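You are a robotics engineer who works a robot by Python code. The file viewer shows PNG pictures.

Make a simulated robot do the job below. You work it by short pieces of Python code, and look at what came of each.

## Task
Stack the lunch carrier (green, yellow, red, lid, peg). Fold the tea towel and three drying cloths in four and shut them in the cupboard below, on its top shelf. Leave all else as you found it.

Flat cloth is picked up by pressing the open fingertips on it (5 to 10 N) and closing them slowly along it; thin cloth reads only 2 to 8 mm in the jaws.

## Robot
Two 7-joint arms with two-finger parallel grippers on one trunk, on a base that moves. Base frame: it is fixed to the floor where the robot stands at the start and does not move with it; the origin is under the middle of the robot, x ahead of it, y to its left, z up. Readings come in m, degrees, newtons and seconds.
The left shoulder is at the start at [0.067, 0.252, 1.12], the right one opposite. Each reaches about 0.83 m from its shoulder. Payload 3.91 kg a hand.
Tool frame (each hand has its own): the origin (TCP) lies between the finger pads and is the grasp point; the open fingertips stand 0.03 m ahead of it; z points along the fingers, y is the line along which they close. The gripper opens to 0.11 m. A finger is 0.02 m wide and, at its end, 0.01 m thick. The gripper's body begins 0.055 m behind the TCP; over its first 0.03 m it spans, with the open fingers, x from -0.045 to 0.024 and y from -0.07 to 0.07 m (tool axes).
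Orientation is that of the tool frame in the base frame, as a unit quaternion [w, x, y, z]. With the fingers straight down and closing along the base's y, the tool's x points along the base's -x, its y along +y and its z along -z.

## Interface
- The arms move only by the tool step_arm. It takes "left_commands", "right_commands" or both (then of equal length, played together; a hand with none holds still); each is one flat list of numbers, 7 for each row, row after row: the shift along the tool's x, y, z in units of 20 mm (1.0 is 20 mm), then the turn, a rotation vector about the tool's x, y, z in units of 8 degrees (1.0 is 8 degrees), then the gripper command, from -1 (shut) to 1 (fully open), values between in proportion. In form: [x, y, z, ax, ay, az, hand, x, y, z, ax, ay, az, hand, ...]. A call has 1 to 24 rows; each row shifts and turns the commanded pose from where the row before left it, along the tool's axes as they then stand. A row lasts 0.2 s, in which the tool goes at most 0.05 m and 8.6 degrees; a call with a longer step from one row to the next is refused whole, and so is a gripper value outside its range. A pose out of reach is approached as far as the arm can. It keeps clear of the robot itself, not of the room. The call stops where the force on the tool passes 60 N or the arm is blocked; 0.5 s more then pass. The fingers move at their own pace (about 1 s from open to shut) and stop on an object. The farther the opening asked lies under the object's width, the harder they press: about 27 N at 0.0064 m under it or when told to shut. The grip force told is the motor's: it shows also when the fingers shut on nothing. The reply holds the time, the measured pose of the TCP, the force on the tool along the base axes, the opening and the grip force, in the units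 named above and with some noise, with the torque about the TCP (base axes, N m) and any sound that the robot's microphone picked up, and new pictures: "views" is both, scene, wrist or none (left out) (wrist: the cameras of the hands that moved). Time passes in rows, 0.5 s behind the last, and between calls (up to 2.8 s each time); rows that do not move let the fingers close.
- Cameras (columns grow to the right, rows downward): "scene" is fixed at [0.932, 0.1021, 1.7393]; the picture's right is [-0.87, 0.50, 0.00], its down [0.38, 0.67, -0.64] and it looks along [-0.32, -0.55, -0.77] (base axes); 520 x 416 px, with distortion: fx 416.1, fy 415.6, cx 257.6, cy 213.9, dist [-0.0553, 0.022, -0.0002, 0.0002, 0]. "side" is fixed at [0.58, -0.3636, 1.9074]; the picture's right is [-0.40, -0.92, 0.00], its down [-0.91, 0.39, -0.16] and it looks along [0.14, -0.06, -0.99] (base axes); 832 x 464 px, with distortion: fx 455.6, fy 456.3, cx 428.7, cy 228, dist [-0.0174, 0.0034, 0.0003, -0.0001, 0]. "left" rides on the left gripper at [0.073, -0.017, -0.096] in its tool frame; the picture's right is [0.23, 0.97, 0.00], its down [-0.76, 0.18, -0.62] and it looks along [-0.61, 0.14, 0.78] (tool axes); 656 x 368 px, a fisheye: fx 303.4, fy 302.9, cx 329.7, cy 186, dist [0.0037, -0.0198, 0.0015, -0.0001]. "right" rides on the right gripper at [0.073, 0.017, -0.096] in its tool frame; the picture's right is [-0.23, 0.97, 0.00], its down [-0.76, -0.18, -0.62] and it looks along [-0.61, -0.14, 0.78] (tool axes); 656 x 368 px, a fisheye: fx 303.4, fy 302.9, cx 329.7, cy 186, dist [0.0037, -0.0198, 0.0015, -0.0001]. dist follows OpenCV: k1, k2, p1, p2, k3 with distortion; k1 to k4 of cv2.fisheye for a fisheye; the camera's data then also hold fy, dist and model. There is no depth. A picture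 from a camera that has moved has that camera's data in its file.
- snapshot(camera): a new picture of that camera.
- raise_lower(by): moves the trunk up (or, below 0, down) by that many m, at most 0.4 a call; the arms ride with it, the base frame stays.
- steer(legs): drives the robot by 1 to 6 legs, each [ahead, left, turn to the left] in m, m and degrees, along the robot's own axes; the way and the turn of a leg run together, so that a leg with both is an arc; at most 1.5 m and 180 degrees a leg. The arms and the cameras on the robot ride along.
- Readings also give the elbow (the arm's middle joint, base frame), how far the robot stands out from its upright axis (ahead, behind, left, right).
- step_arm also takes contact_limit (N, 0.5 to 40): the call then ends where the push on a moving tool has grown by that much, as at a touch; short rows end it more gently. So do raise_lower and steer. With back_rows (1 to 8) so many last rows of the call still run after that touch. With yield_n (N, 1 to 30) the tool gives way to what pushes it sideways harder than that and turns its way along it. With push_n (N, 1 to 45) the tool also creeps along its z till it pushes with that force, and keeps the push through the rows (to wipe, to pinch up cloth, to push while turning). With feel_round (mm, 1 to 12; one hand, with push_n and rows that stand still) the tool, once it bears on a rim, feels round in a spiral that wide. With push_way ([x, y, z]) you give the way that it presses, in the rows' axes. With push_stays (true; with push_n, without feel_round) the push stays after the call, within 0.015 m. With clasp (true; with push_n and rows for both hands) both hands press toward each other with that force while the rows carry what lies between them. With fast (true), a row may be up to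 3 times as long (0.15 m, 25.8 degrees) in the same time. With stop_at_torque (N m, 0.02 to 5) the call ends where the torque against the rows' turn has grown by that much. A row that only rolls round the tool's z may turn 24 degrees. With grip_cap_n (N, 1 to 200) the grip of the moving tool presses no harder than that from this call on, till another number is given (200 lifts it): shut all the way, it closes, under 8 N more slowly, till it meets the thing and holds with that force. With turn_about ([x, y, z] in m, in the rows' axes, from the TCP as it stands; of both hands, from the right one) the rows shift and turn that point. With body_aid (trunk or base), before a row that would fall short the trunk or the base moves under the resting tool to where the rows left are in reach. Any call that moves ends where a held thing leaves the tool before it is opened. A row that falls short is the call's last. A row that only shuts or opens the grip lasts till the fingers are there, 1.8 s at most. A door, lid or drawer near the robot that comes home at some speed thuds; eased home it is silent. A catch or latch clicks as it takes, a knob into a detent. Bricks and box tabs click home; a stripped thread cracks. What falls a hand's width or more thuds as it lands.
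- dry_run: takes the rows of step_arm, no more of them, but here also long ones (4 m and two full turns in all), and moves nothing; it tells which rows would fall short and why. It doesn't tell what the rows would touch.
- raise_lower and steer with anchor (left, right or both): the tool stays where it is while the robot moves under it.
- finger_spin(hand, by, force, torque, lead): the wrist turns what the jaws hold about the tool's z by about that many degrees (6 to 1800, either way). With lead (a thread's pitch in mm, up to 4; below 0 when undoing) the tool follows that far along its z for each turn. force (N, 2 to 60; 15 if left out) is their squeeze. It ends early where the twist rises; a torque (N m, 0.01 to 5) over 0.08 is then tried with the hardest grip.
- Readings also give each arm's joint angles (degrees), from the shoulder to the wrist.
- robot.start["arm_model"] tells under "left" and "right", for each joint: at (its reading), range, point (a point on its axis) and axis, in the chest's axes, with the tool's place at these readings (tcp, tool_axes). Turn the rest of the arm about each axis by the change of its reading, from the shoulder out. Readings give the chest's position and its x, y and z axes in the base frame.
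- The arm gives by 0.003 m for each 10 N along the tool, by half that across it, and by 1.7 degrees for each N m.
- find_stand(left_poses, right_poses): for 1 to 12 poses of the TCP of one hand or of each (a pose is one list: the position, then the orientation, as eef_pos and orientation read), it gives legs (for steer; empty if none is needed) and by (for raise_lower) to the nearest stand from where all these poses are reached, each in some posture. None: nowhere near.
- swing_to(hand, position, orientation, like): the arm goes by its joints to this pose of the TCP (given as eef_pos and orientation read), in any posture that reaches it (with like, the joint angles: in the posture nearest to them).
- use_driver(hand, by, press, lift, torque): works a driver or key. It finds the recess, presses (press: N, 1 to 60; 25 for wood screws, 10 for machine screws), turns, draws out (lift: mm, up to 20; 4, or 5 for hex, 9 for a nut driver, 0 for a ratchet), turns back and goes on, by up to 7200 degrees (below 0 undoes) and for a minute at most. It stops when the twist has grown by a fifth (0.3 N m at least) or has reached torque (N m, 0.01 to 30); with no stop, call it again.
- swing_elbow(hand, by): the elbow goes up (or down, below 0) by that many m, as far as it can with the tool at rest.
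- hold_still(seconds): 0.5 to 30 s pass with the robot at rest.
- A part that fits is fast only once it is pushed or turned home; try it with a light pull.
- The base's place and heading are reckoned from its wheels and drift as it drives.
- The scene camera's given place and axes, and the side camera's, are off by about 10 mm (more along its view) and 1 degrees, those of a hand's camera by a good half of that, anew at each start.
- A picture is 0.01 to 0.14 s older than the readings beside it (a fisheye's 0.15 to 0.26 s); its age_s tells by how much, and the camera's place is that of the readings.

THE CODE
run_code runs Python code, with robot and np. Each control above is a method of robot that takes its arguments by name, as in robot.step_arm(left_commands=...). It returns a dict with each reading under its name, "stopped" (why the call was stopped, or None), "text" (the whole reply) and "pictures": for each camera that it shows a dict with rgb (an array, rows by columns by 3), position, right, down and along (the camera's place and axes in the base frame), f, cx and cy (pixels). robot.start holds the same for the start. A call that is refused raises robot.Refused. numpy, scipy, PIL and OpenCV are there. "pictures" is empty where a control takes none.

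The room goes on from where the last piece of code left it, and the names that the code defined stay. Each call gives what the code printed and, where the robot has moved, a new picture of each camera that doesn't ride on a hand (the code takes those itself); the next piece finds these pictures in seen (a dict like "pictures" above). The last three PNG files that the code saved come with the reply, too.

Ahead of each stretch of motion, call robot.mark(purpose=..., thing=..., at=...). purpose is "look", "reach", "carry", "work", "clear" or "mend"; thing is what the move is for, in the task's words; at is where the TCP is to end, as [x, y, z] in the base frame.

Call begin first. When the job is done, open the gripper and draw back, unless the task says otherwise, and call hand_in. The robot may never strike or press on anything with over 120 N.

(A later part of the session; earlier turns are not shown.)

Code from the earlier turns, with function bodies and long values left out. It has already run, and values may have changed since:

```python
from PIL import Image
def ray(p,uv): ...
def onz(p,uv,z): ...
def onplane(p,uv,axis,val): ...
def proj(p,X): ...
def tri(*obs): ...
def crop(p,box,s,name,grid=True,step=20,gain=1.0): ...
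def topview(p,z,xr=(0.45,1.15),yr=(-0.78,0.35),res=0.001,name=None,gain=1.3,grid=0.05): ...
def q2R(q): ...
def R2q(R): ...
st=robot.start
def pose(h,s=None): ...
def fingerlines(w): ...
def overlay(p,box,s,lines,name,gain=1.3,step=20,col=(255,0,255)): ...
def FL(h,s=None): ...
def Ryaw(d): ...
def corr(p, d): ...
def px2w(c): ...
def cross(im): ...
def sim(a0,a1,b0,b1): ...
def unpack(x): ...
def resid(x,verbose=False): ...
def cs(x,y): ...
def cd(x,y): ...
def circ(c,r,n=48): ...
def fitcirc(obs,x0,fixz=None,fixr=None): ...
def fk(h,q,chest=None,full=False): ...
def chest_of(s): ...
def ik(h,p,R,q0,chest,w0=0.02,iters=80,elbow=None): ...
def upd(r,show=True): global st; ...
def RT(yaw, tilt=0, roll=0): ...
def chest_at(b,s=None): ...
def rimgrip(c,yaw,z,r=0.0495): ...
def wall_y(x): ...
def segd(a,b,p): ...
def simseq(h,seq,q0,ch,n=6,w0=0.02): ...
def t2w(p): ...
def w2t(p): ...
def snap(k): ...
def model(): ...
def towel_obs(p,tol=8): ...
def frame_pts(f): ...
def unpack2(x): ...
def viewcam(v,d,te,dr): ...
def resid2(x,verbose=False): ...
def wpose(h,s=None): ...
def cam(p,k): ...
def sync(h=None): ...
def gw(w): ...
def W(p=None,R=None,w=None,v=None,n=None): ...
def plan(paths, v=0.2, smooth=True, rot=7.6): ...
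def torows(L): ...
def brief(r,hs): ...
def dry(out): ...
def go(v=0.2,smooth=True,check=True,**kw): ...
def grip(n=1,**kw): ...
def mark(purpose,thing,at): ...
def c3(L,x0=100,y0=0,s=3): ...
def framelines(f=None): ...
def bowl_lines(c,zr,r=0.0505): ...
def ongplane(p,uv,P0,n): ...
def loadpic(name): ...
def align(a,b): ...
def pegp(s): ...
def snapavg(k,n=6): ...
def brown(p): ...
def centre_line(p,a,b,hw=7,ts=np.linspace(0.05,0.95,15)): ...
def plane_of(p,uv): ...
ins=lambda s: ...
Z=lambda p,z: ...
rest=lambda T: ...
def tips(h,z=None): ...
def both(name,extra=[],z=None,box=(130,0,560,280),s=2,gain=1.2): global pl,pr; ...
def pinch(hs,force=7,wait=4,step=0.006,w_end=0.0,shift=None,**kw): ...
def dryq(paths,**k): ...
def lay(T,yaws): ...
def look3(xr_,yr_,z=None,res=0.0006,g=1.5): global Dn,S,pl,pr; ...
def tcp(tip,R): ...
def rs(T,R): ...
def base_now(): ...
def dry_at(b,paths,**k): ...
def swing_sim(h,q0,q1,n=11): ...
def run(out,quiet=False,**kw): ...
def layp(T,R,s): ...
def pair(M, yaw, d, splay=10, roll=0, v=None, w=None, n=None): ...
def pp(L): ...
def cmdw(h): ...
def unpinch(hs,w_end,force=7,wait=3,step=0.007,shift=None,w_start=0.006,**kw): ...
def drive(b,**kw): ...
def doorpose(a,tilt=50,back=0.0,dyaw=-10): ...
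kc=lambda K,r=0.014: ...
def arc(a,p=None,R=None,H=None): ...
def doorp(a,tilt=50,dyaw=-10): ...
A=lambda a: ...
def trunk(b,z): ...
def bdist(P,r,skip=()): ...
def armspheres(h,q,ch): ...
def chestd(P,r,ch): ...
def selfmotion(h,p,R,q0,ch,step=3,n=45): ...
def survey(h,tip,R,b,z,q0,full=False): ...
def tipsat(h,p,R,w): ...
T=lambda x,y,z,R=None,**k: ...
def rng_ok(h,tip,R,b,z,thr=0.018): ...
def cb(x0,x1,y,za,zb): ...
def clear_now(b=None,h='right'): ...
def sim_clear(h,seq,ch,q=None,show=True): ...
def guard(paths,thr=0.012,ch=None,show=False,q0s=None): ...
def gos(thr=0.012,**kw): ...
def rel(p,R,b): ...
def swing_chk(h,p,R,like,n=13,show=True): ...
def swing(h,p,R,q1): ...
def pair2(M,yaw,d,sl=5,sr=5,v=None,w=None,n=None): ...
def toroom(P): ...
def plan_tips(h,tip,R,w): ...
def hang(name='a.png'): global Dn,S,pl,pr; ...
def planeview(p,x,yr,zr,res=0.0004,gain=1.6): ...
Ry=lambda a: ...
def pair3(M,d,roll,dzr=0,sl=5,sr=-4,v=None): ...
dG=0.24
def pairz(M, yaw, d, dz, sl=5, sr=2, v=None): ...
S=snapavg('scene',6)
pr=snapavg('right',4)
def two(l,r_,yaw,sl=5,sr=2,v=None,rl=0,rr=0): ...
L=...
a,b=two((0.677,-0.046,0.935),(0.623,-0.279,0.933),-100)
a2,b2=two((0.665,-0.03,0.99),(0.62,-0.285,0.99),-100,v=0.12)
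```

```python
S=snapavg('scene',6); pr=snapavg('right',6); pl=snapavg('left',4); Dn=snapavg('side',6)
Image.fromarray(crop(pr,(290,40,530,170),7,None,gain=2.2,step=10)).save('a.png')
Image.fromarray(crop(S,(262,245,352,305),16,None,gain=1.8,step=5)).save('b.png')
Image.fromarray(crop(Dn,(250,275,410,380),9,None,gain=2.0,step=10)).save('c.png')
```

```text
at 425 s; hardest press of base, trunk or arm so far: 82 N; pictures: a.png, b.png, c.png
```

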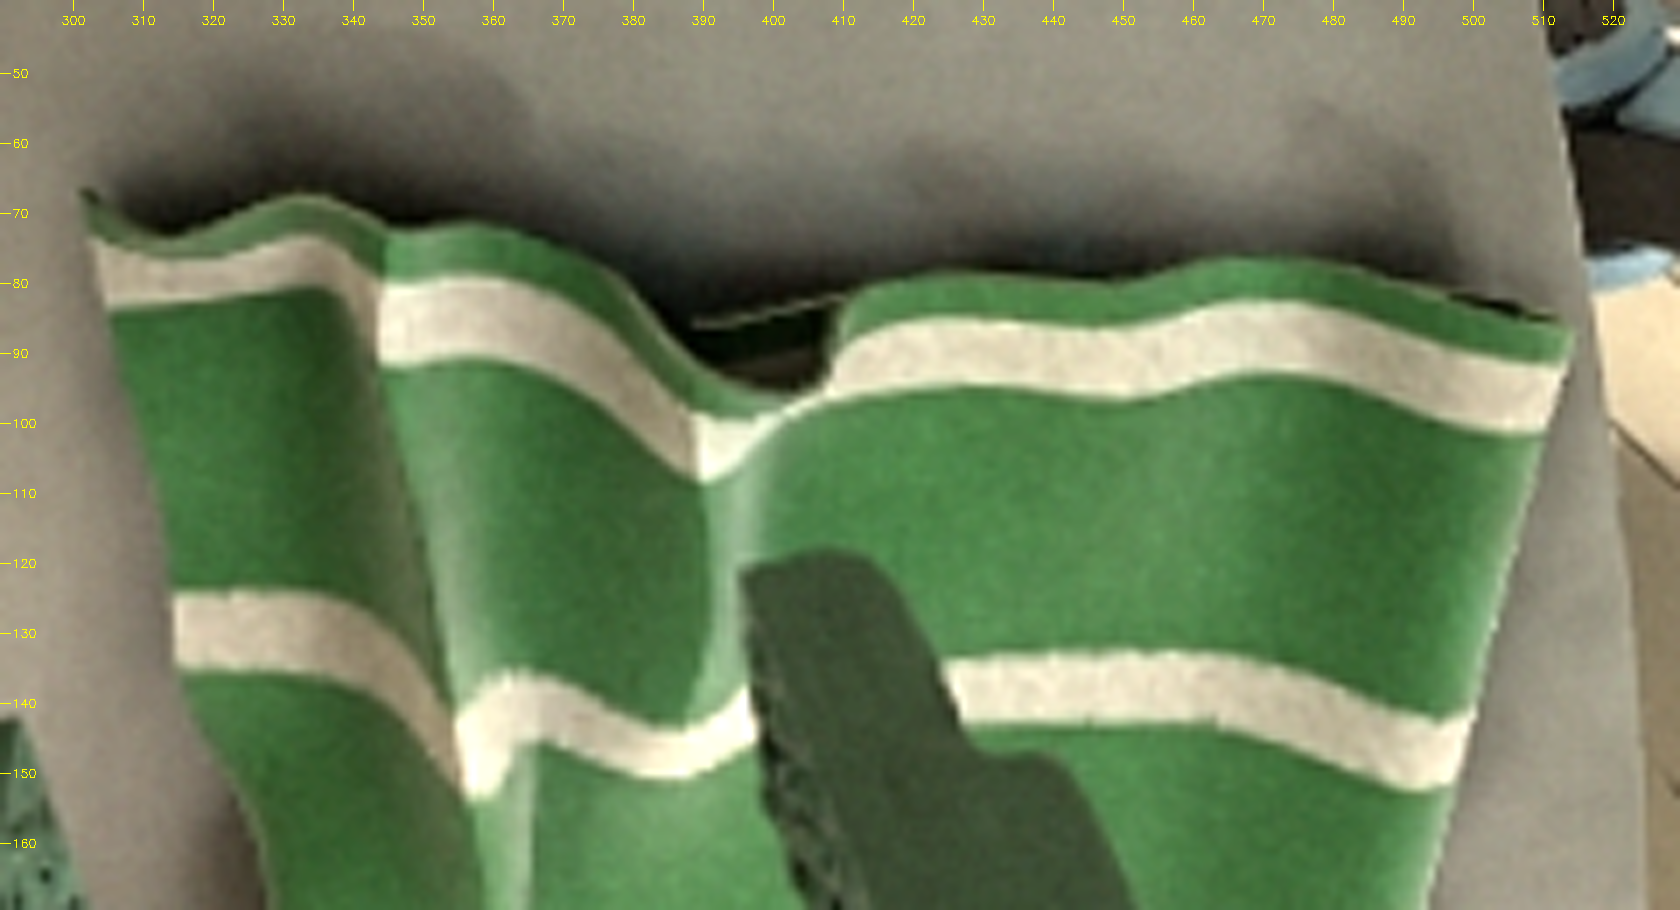

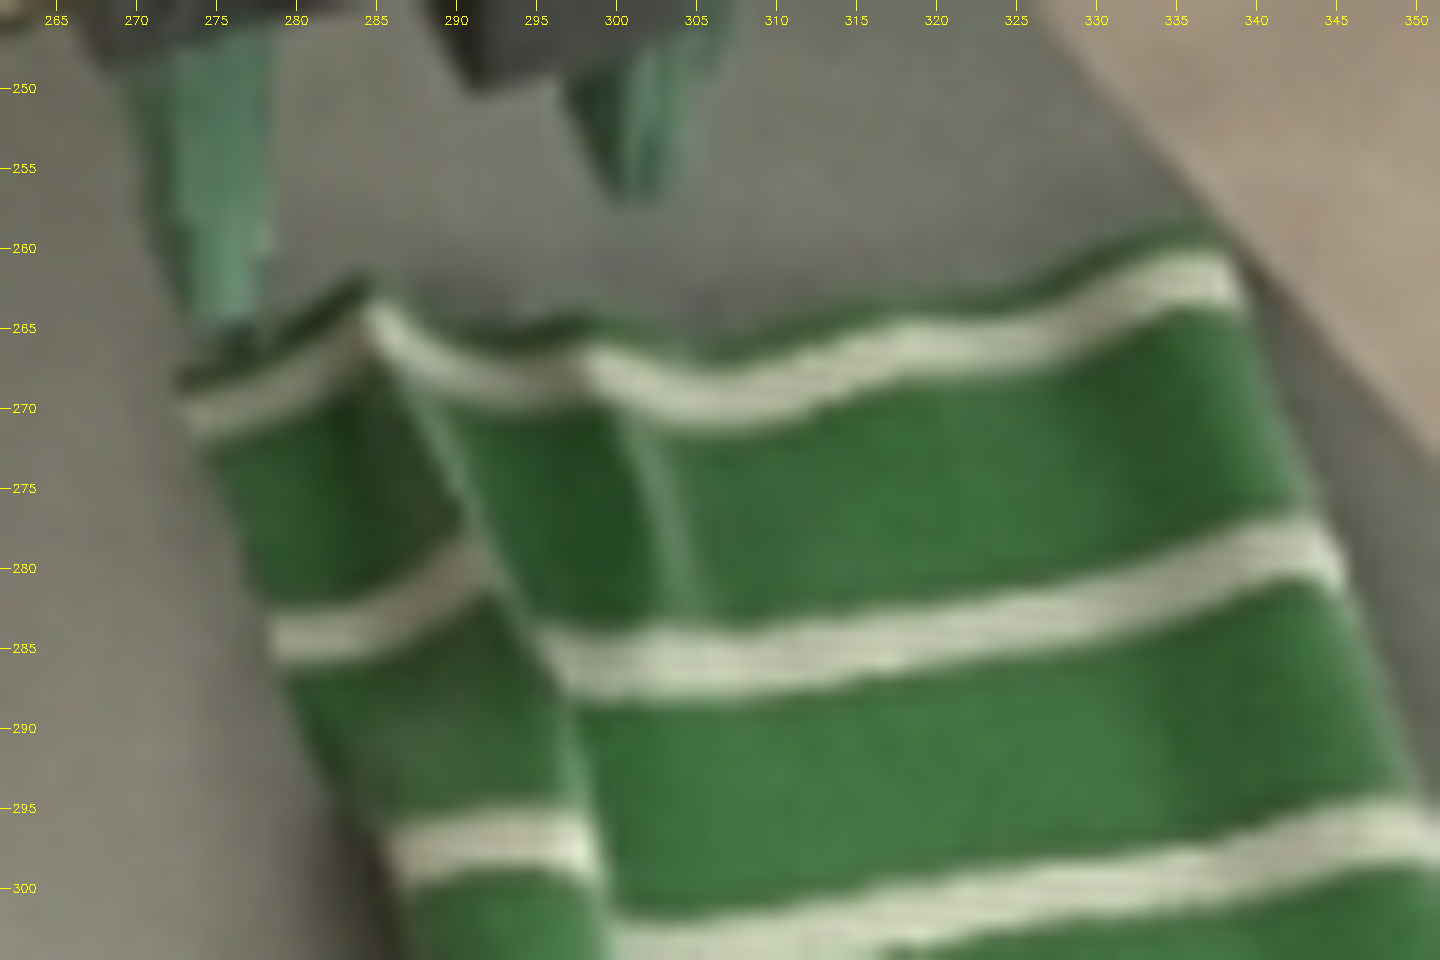

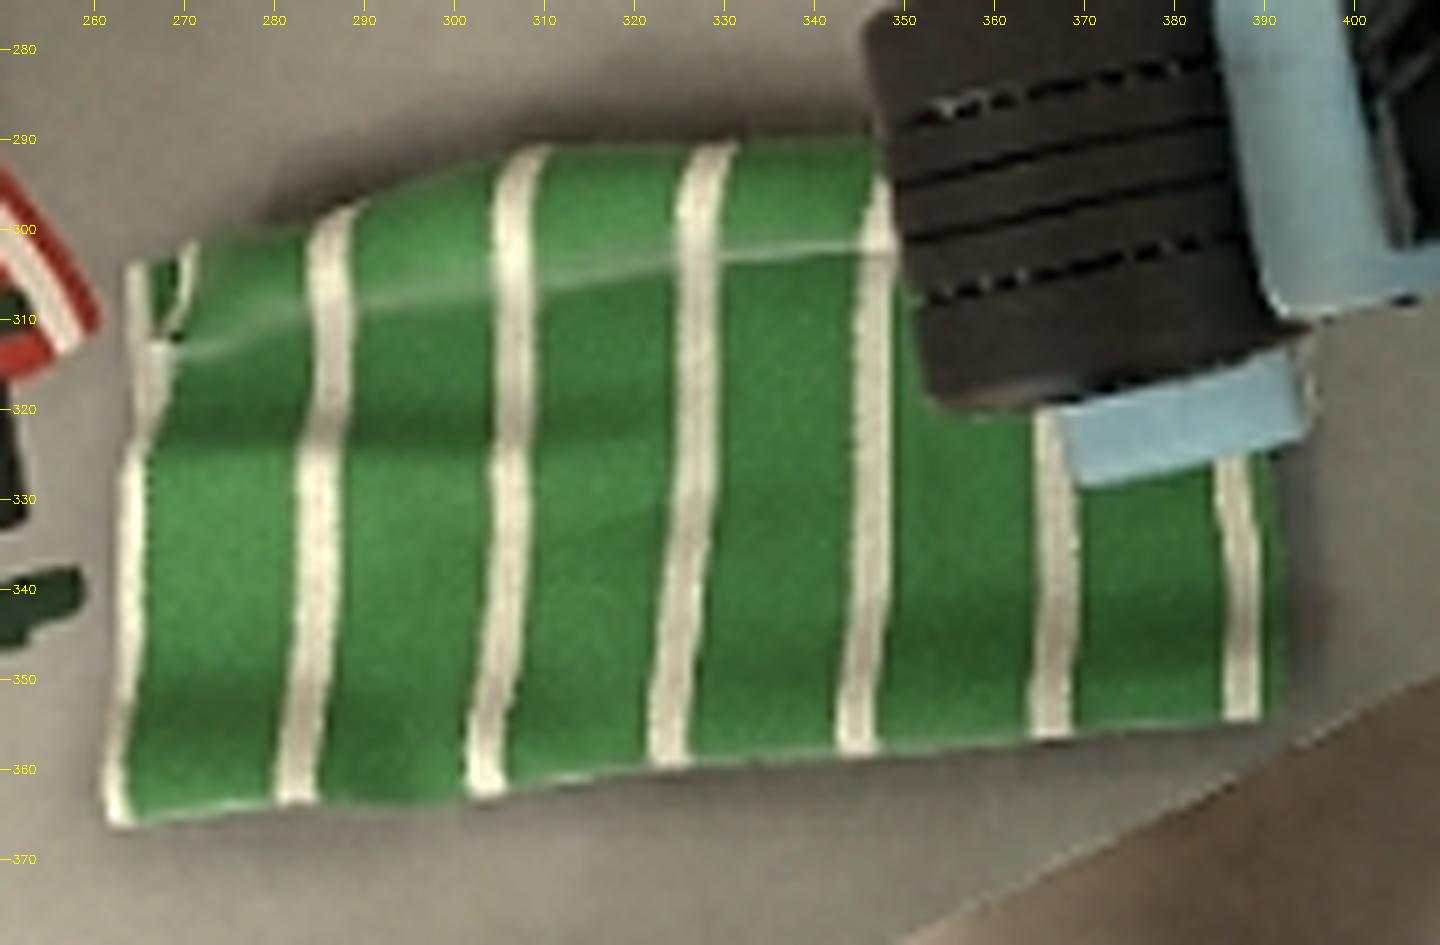

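```python
Nf=onz(Dn,(326.3,359.5),0.918); Ff=onz(Dn,(329.8,291),0.922); print(Nf.round(4),Ff.round(4),np.linalg.norm(Ff-Nf))
for uv in ((261.5,366),(392.5,354),(262.5,335),(392.5,335),(264,304)): print(uv,onz(Dn,uv,0.916).round(4))
u_=(Ff-Nf)[:2]; u_/=np.linalg.norm(u_); yw=np.degrees(np.arctan2(u_[1],u_[0])); print(yw)
d2=0.09; Mp=np.r_[Nf[:2]+u_*(0.014+d2/2),0.917]
L=[pair(Mp+[0,0,0.085],yw,0.15,12,w=0.052),pair(Mp+[0,0,0.035],yw,d2,13),pair(Mp,yw,d2,13,v=0.05)]
guard(pp(L),None,show=True); print(dryq(pp(L)))
L2=[pair(Mp+[0.01,0.005,0.06],yw,d2,13),pair((0.655,-0.10,1.05),-5,d2,13),pair((0.655,-0.13,1.01),-5,d2,13,roll=5),pair((0.65,-0.225,0.927),-5,d2,13,roll=28)]
guard(pp(L+L2),None,show=True); print(dryq(pp(L+L2)))
pts=plan_tips('left',L[-1][0]['p']+0.03*L[-1][0]['R'][:,2],L[-1][0]['R'],0.052)+plan_tips('right',L[-1][1]['p']+0.03*L[-1][1]['R'][:,2],L[-1][1]['R'],0.052)
Image.fromarray(overlay(Dn,(250,275,410,380),8,pts,None,gain=2.0,col=(255,0,255))).save('a.png')
```

```text
[ 0.5419 -0.1196  0.918 ] [ 0.6705 -0.1804  0.922 ] 0.14227922228229148
(261.5, 366) [0.5841 0.0104 0.916 ]
(392.5, 354) [ 0.4962 -0.2509  0.916 ]
(262.5, 335) [ 0.6427 -0.0142  0.916 ]
(392.5, 335) [ 0.5322 -0.2662  0.916 ]
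(264, 304) [ 0.7019 -0.0402  0.916 ]
-25.304396304495324
   left 0 [ 0.522 -0.11   1.031] min 0.155 counter14 [ 128   18 -105  127   87  -70   80] elbow [0.51 0.2  1.31] err 0.000
   left 1 [ 0.548 -0.123  0.981] min 0.115 counter14 [ 122   15 -110  121   79  -66   79] elbow [0.53 0.18 1.27] err 0.000
   left 2 [ 0.548 -0.123  0.946] min 0.080 counter14 [ 118   14 -113  120   74  -65   81] elbow [0.53 0.18 1.25] err 0.000
   right 0 [ 0.669 -0.18   1.031] min 0.093 carrier7 [109  21 -89  87 102 -90 -86] elbow [ 0.57 -0.47  1.21] err 0.000
   right 1 [ 0.642 -0.167  0.981] min 0.080 carrier4 [105  21 -91  91  99 -85 -82] elbow [ 0.57 -0.47  1.18] err 0.000
   right 2 [ 0.642 -0.167  0.946] min 0.072 carrier4 [102  21 -93  90  96 -82 -83] elbow [ 0.56 -0.47  1.17] err 0.000
every row is in reach
   left 0 [ 0.522 -0.11   1.031] min 0.155 counter14 [ 128   18 -105  127   87  -70   80] elbow [0.51 0.2  1.31] err 0.000
   left 1 [ 0.548 -0.123  0.981] min 0.115 counter14 [ 122   15 -110  121   79  -66   79] elbow [0.53 0.18 1.27] err 0.000
   left 2 [ 0.548 -0.123  0.946] min 0.080 counter14 [ 118   14 -113  120   74  -65   81] elbow [0.53 0.18 1.25] err 0.000
   left 3 [ 0.558 -0.118  1.006] min 0.110 counter14 [ 125   17 -108  120   84  -67   76] elbow [0.52 0.19 1.29] err 0.000
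   left 4 [ 0.603 -0.095  1.079] min 0.177 counter14 [ 131   19 -104  112   95  -75   83] elbow [0.51 0.21 1.33] err 0.000
   left 5 [ 0.603 -0.128  1.039] min 0.170 counter14 [ 129   10 -107  108   92  -76   87] elbow [0.52 0.15 1.31] err 0.000
   left 6 [ 0.597 -0.234  0.953] min 0.059 counter14 [ 110  -21 -107   74   81 -100   83] elbow [ 0.52 -0.02  1.2 ] err 0.000
   right 0 [ 0.669 -0.18   1.031] min 0.093 carrier7 [109  21 -89  87 102 -90 -86] elbow [ 0.57 -0.47  1.21] err 0.000
   right 1 [ 0.642 -0.167  0.981] min 0.080 carrier4 [105  21 -91  91  99 -85 -82] elbow [ 0.57 -0.47  1.18] err 0.000
   right 2 [ 0.642 -0.167  0.946] min 0.072 carrier4 [102  21 -93  90  96 -82 -83] elbow [ 0.56 -0.47  1.17] err 0.000
   right 3 [ 0.652 -0.162  1.006] min 0.078 carrier4 [107  20 -90  89 101 -88 -83] elbow [ 0.57 -0.46  1.2 ] err 0.000
   right 4 [ 0.707 -0.105  1.079] min 0.092 carrier4 [ 113    2  -87   58  105 -100 -113] elbow [ 0.57 -0.36  1.24] err 0.000
   right 5 [ 0.706 -0.137  1.039] min 0.096 carrier4 [ 109   11  -87   69  103  -93 -113] elbow [ 0.57 -0.41  1.21] err 0.000
   right 6 [ 0.7   -0.243  0.953] min -0.012 carrier8 [  92   37  -81   87  104  -73 -131] elbow [ 0.52 -0.56  1.13] err 0.000
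every row is in reach
at 425 s; hardest press of base, trunk or arm so far: 82 N; pictures: scene, side, a.png
```

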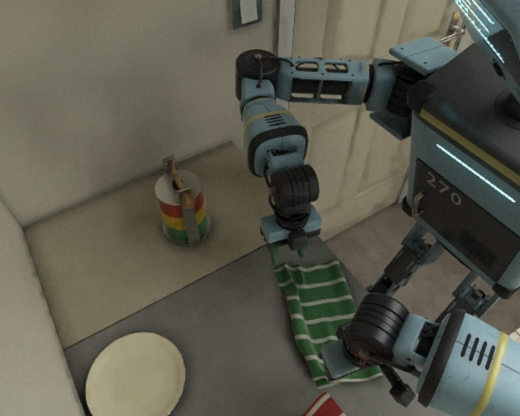

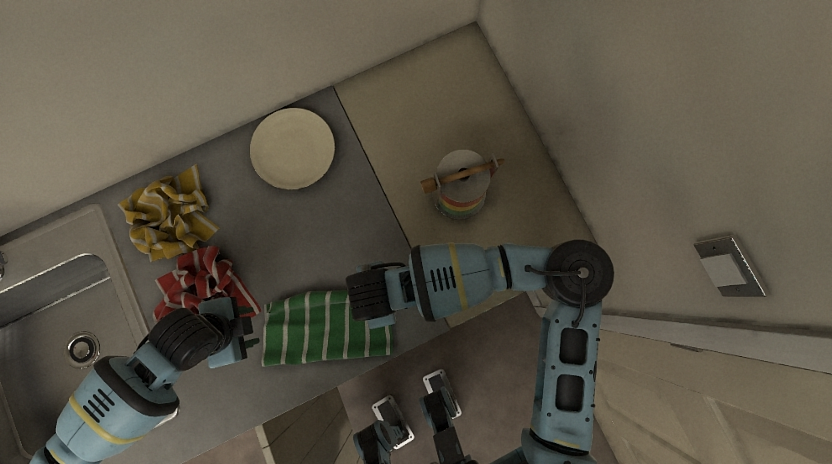

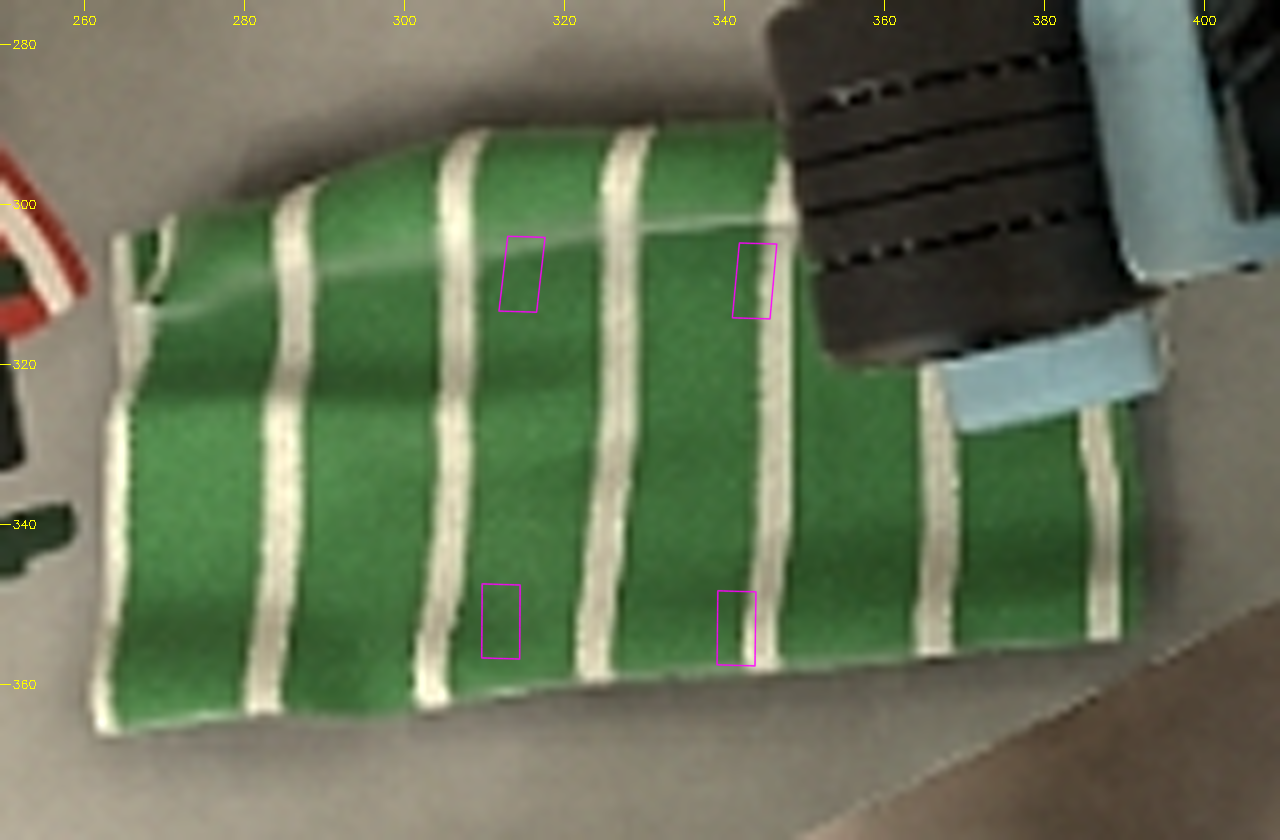

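```python
yw=-24; Mp=np.r_[Nf[:2]+u_*(0.016+d2/2),0.917]+[0,0.0005,0]
L=[pair(Mp+[0,0,0.08],yw,0.15,12,w=0.052),pair(Mp+[0,0,0.035],yw,d2,13),pair(Mp,yw,d2,13,v=0.05)]
for ye,ro,yy in ((-0.17,28,-8),(-0.15,28,-8),(-0.17,20,-8),(-0.15,28,-15)):
    L2=[pair(Mp+[0.0,0.01,0.06],yw,d2,13),pair((0.61,ye+0.125,1.05),yy,d2,13),pair((0.605,ye+0.095,1.01),yy,d2,13,roll=5),pair((0.595,ye,0.927),yy,d2,13,roll=ro)]
    print(ye,ro,yy,guard(pp(L+L2),None),dryq(pp(L+L2)))
```

```text
-0.17 28 -8 (np.float64(0.031982152634488004), 'right6carrier7') every row is in reach
-0.15 28 -8 (np.float64(0.040211812778419745), 'right6carrier7') every row is in reach
-0.17 20 -8 (np.float64(0.04431925968320474), 'right6carrier7') every row is in reach
-0.15 28 -15 (np.float64(0.04188318310244875), 'right6carrier7') every row is in reach
at 425 s; hardest press of base, trunk or arm so far: 82 N; pictures: scene, side
```

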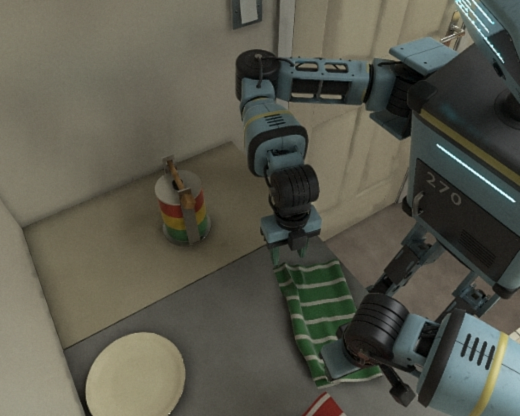

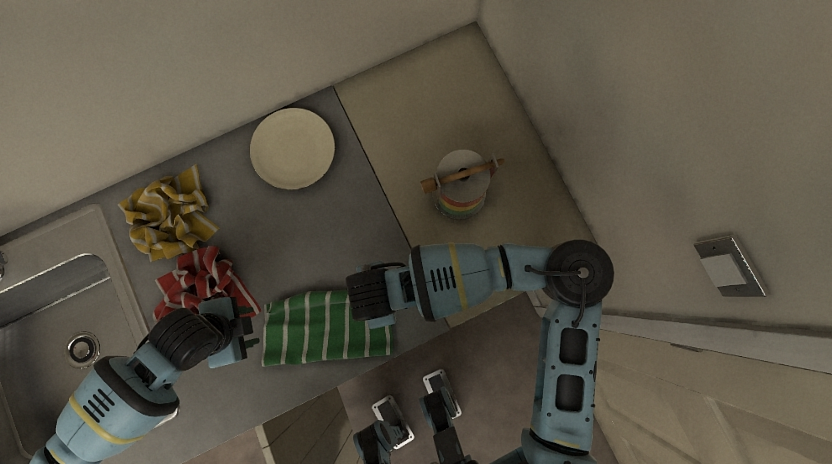

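```python
mark('reach','green drying cloth',L[-1][0]['p'])
r=gos(**pp(L[:2]),v=0.15)
pl=snapavg('left',2); pr=snapavg('right',2)
pts=plan_tips('left',L[-1][0]['p']+0.03*L[-1][0]['R'][:,2]-[0,0,0.003],L[-1][0]['R'],0.052); pts2=plan_tips('right',L[-1][1]['p']+0.03*L[-1][1]['R'][:,2]-[0,0,0.003],L[-1][1]['R'],0.052)
Image.fromarray(np.vstack([overlay(pl,(0,0,656,300),2,pts,None,gain=1.2,col=(255,0,255),step=50),overlay(pr,(0,0,656,300),2,pts2,None,gain=1.6,col=(255,0,255),step=50)])).save('a.png')
```

```text
clearance 0.080 right1carrier4
left pos [ 0.5502 -0.1245  0.9831] z [ 0.2  -0.09 -0.97] y [0.4  0.91 0.  ] w 0.0531 gf 0.1 F [0.3, -0.5, 0.8] T [0.06, 0.07, 0.03] q [ 121   16 -109  122   79  -68   80] elbow [0.528, 0.191, 1.2651]
right pos [ 0.6471 -0.1674  0.9721] z [-0.19  0.08 -0.98] y [-0.42 -0.91  0.01] w 0.0528 gf 0.1 F [0.3, 0.0, 0.7] T [-0.01, 0.03, 0.01] q [105  19 -92  90  98 -85 -82] elbow [0.568, -0.4599, 1.182]
  > left joints allow a turn about the tool's z of: [250.0, -110.0]
  > right joints allow a turn about the tool's z of: [260.0, -90.0]
  > hardest press of base, trunk or arm so far: 82 N
  > stops so far: 2
at 428 s; hardest press of base, trunk or arm so far: 82 N; pictures: scene, side, a.png
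```

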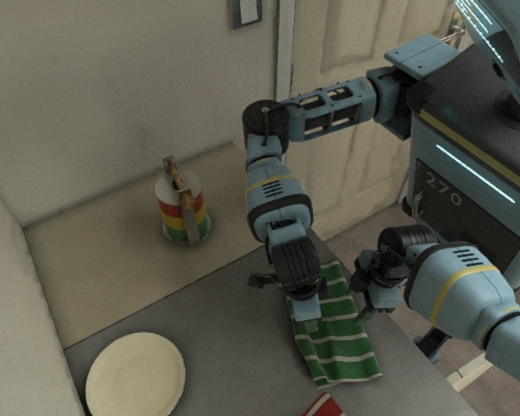

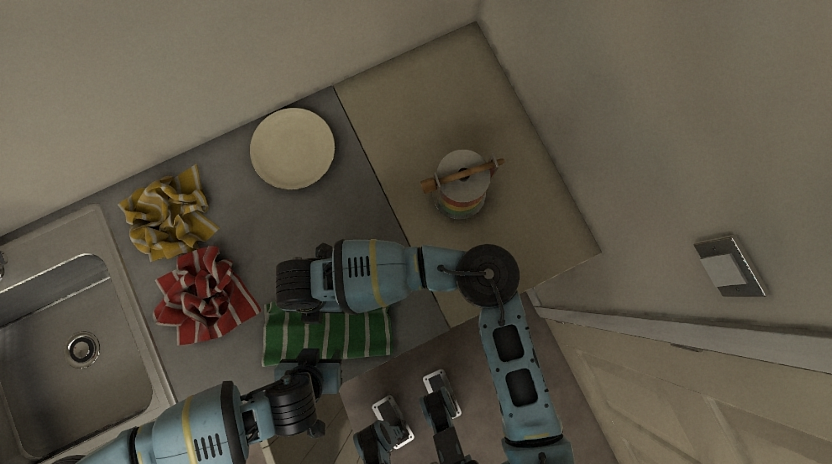

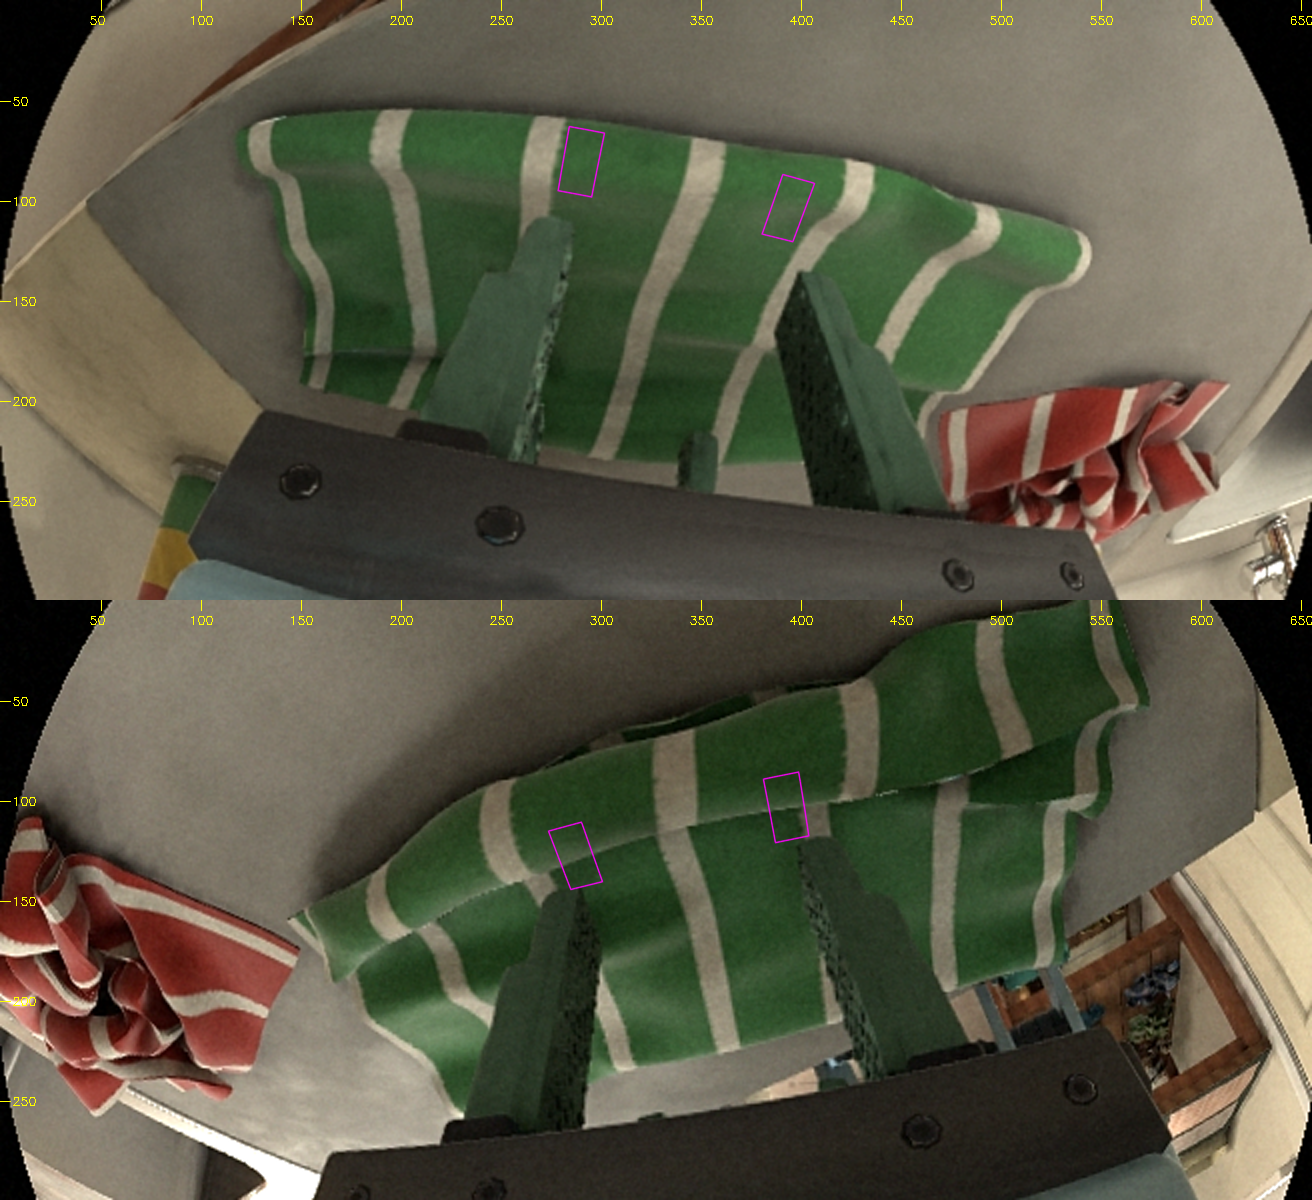

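```python
yw=-20.5; nl=np.array([-u_[1],u_[0],0]); Mq=Mp+0.003*nl
r=gos(**pp([pair(Mq+[0,0,0.001],yw,d2,13,v=0.05)]),thr=0.0)
r=pinch(['left','right'],7,step=0.0065)
print(st['left_finger_force'],st['right_finger_force'])
L2=[pair(Mq+[0.002,0.012,0.06],yw+2,d2,13,v=0.1),pair((0.612,-0.06,1.052),-10,d2,13,v=0.1)]
mark('work','green drying cloth',L2[-1][0]['p'])
r=gos(**pp(L2),thr=0.0)
```

```text
clearance 0.070 right0carrier4
left pos [ 0.5499 -0.1245  0.9488] z [ 0.21 -0.08 -0.97] y [0.35 0.94 0.  ] w 0.0519 gf 0.0 F [0.5, 0.2, 0.9] T [-0.04, 0.09, 0.01] q [ 117   15 -112  120   73  -68   85] elbow [0.5329, 0.1851, 1.2411]
right pos [ 0.6507 -0.1616  0.9451] z [-0.19  0.08 -0.98] y [-0.36 -0.93 -0.  ] w 0.0525 gf 1.5 F [0.0, 0.1, 16.0] T [0.12, -0.09, 0.0] q [102  18 -93  87  96 -84 -87] elbow [0.5681, -0.451, 1.165]
  > left joints allow a turn about the tool's z of: [260.0, -90.0]
  > right joints allow a turn about the tool's z of: [260.0, -80.0]
  > hardest press of base, trunk or arm so far: 82 N
  > stops so far: 2
left pos [ 0.5533 -0.1255  0.9428] z [ 0.21 -0.08 -0.97] y [0.35 0.94 0.  ] w 0.0062 gf 3.4 F [1.3, -0.4, 7.2] T [0.07, 0.03, 0.03] q [ 116   15 -112  120   72  -68   86] elbow [0.534, 0.1829, 1.2361]
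right pos [ 0.6509 -0.1622  0.9457] z [-0.19  0.07 -0.98] y [-0.36 -0.93  0.01] w 0.0083 gf 19.0 F [0.4, 0.1, 7.1] T [0.06, -0.04, 0.01] q [102  17 -93  86  96 -84 -88] elbow [0.5681, -0.45, 1.165]
  > left_mean force: [0.92, -0.12, 6.63]
  > right_mean force: [0.18, 0.4, 7.39]
  > left joints allow a turn about the tool's z of: [260.0, -110.0]
  > right joints allow a turn about the tool's z of: [260.0, -80.0]
  > hardest press of base, trunk or arm so far: 82 N
  > stops so far: 2
3.4 19.0
clearance 0.075 right0carrier4
left pos [ 0.5607 -0.0509  1.0809] z [ 0.22 -0.04 -0.97] y [0.18 0.98 0.  ] w 0.0036 gf 26.7 F [0.9, -0.5, 0.3] T [0.04, 0.01, -0.01] q [ 131   31 -102  127   93  -77   82] elbow [0.4817, 0.266, 1.3149]
right pos [ 0.6648 -0.0704  1.0816] z [-0.22  0.04 -0.97] y [-0.18 -0.98 -0.  ] w 0.0035 gf 6.8 F [-0.4, 0.0, 0.4] T [0.0, 0.05, 0.0] q [113  -1 -85  65 105 -98 -99] elbow [0.569, -0.3439, 1.234]
  > left joints allow a turn about the tool's z of: [250.0, -90.0]
  > right joints allow a turn about the tool's z of: [290.0, -70.0]
  > hardest press of base, trunk or arm so far: 82 N
  > stops so far: 2
at 443 s; hardest press of base, trunk or arm so far: 82 N; pictures: scene, side
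```

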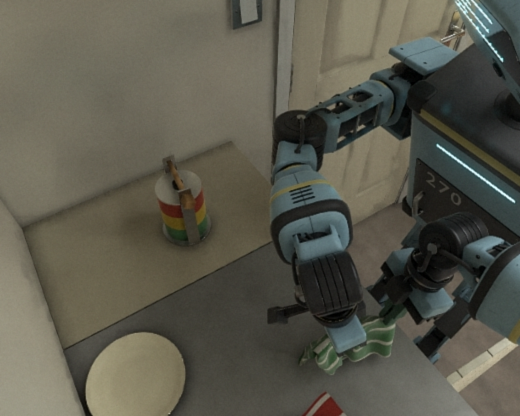

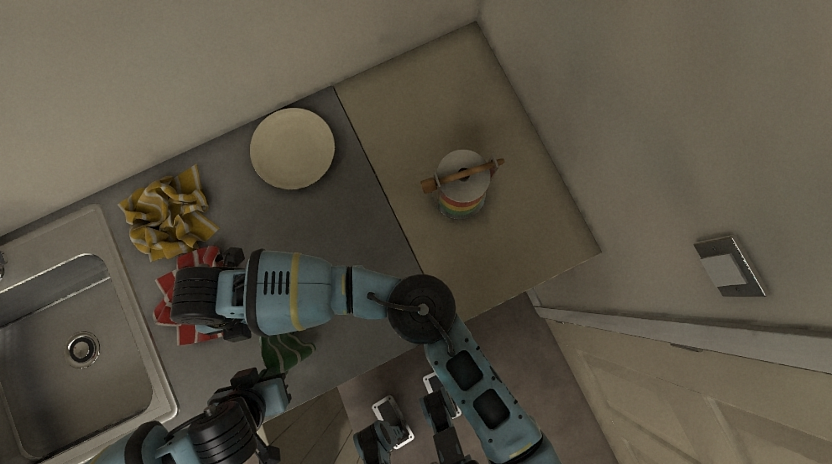

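```python
S=snapavg('scene',3); pl=snapavg('left',2); pr=snapavg('right',2); Dn=snapavg('side',2)
Image.fromarray(np.hstack([crop(pl,(200,0,500,250),3,None,gain=1.2,step=50),crop(pr,(200,0,500,250),3,None,gain=1.7,step=50)])).save('a.png')
Image.fromarray(crop(S,(280,270,420,416),6,None,gain=1.7,step=10)).save('b.png')
```

```text
at 443 s; hardest press of base, trunk or arm so far: 82 N; pictures: a.png, b.png
```

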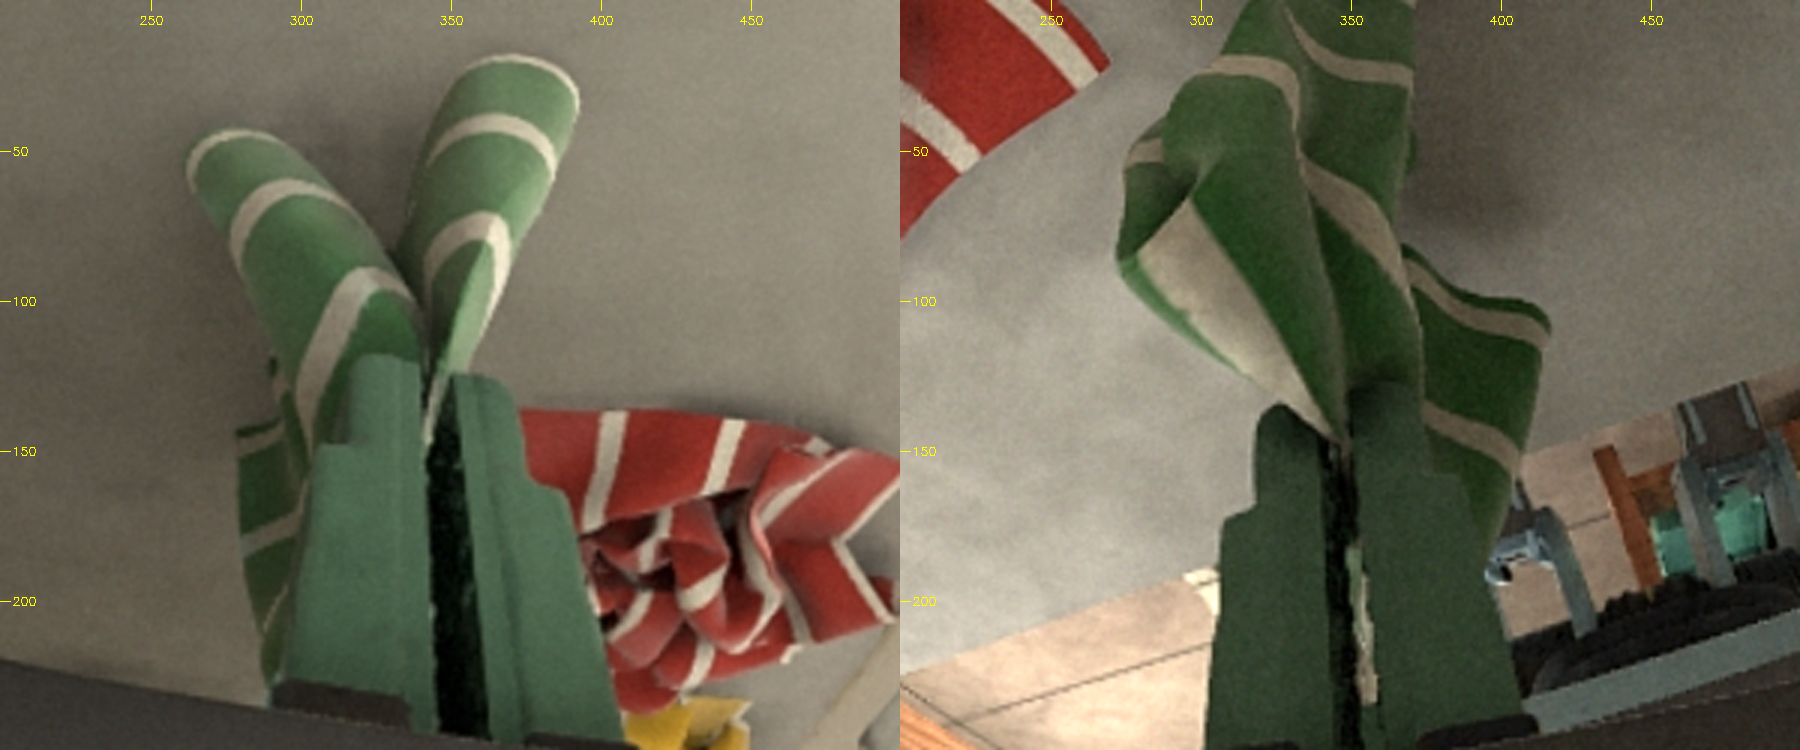

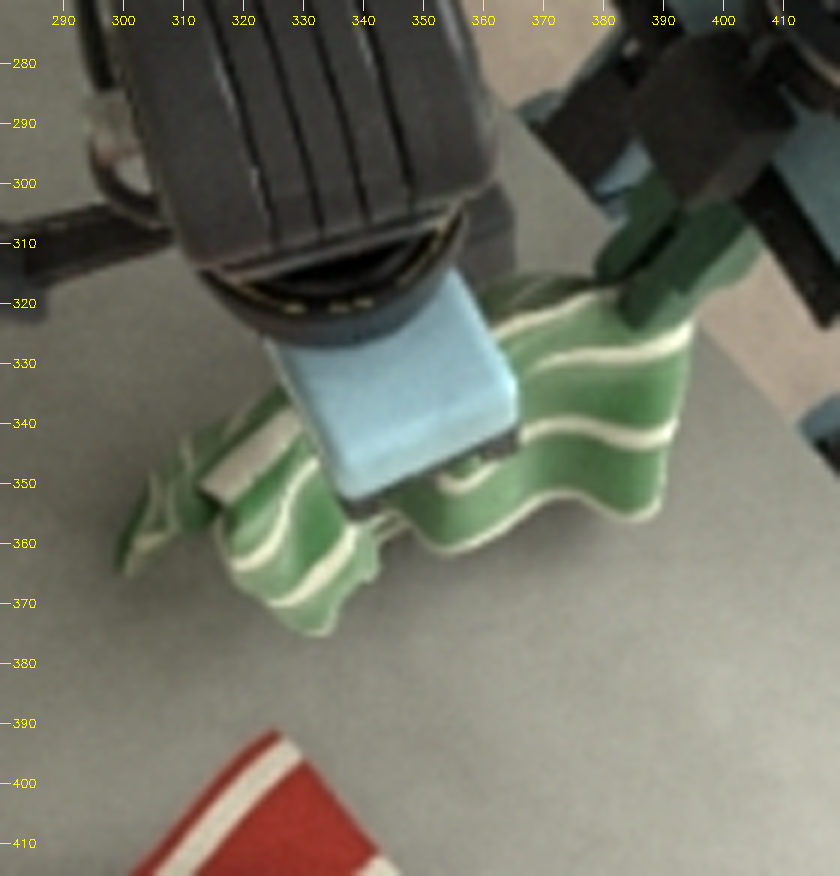

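```python
S=snapavg('scene',8); pl=snapavg('left',3); pr=snapavg('right',4); Dn=snapavg('side',6)
Image.fromarray(crop(S,(290,305,405,385),13,None,gain=1.7,step=10)).save('b.png')
Image.fromarray(crop(Dn,(240,315,340,390),12,None,gain=2.2,step=10)).save('c.png')
Image.fromarray(crop(pr,(240,0,460,200),6,None,gain=2.4,step=20)).save('a.png')
print(st['left_gripper_width'],st['right_gripper_width'])
```

```text
0.0036 0.0035
at 443 s; hardest press of base, trunk or arm so far: 82 N; pictures: b.png, c.png, a.png
```

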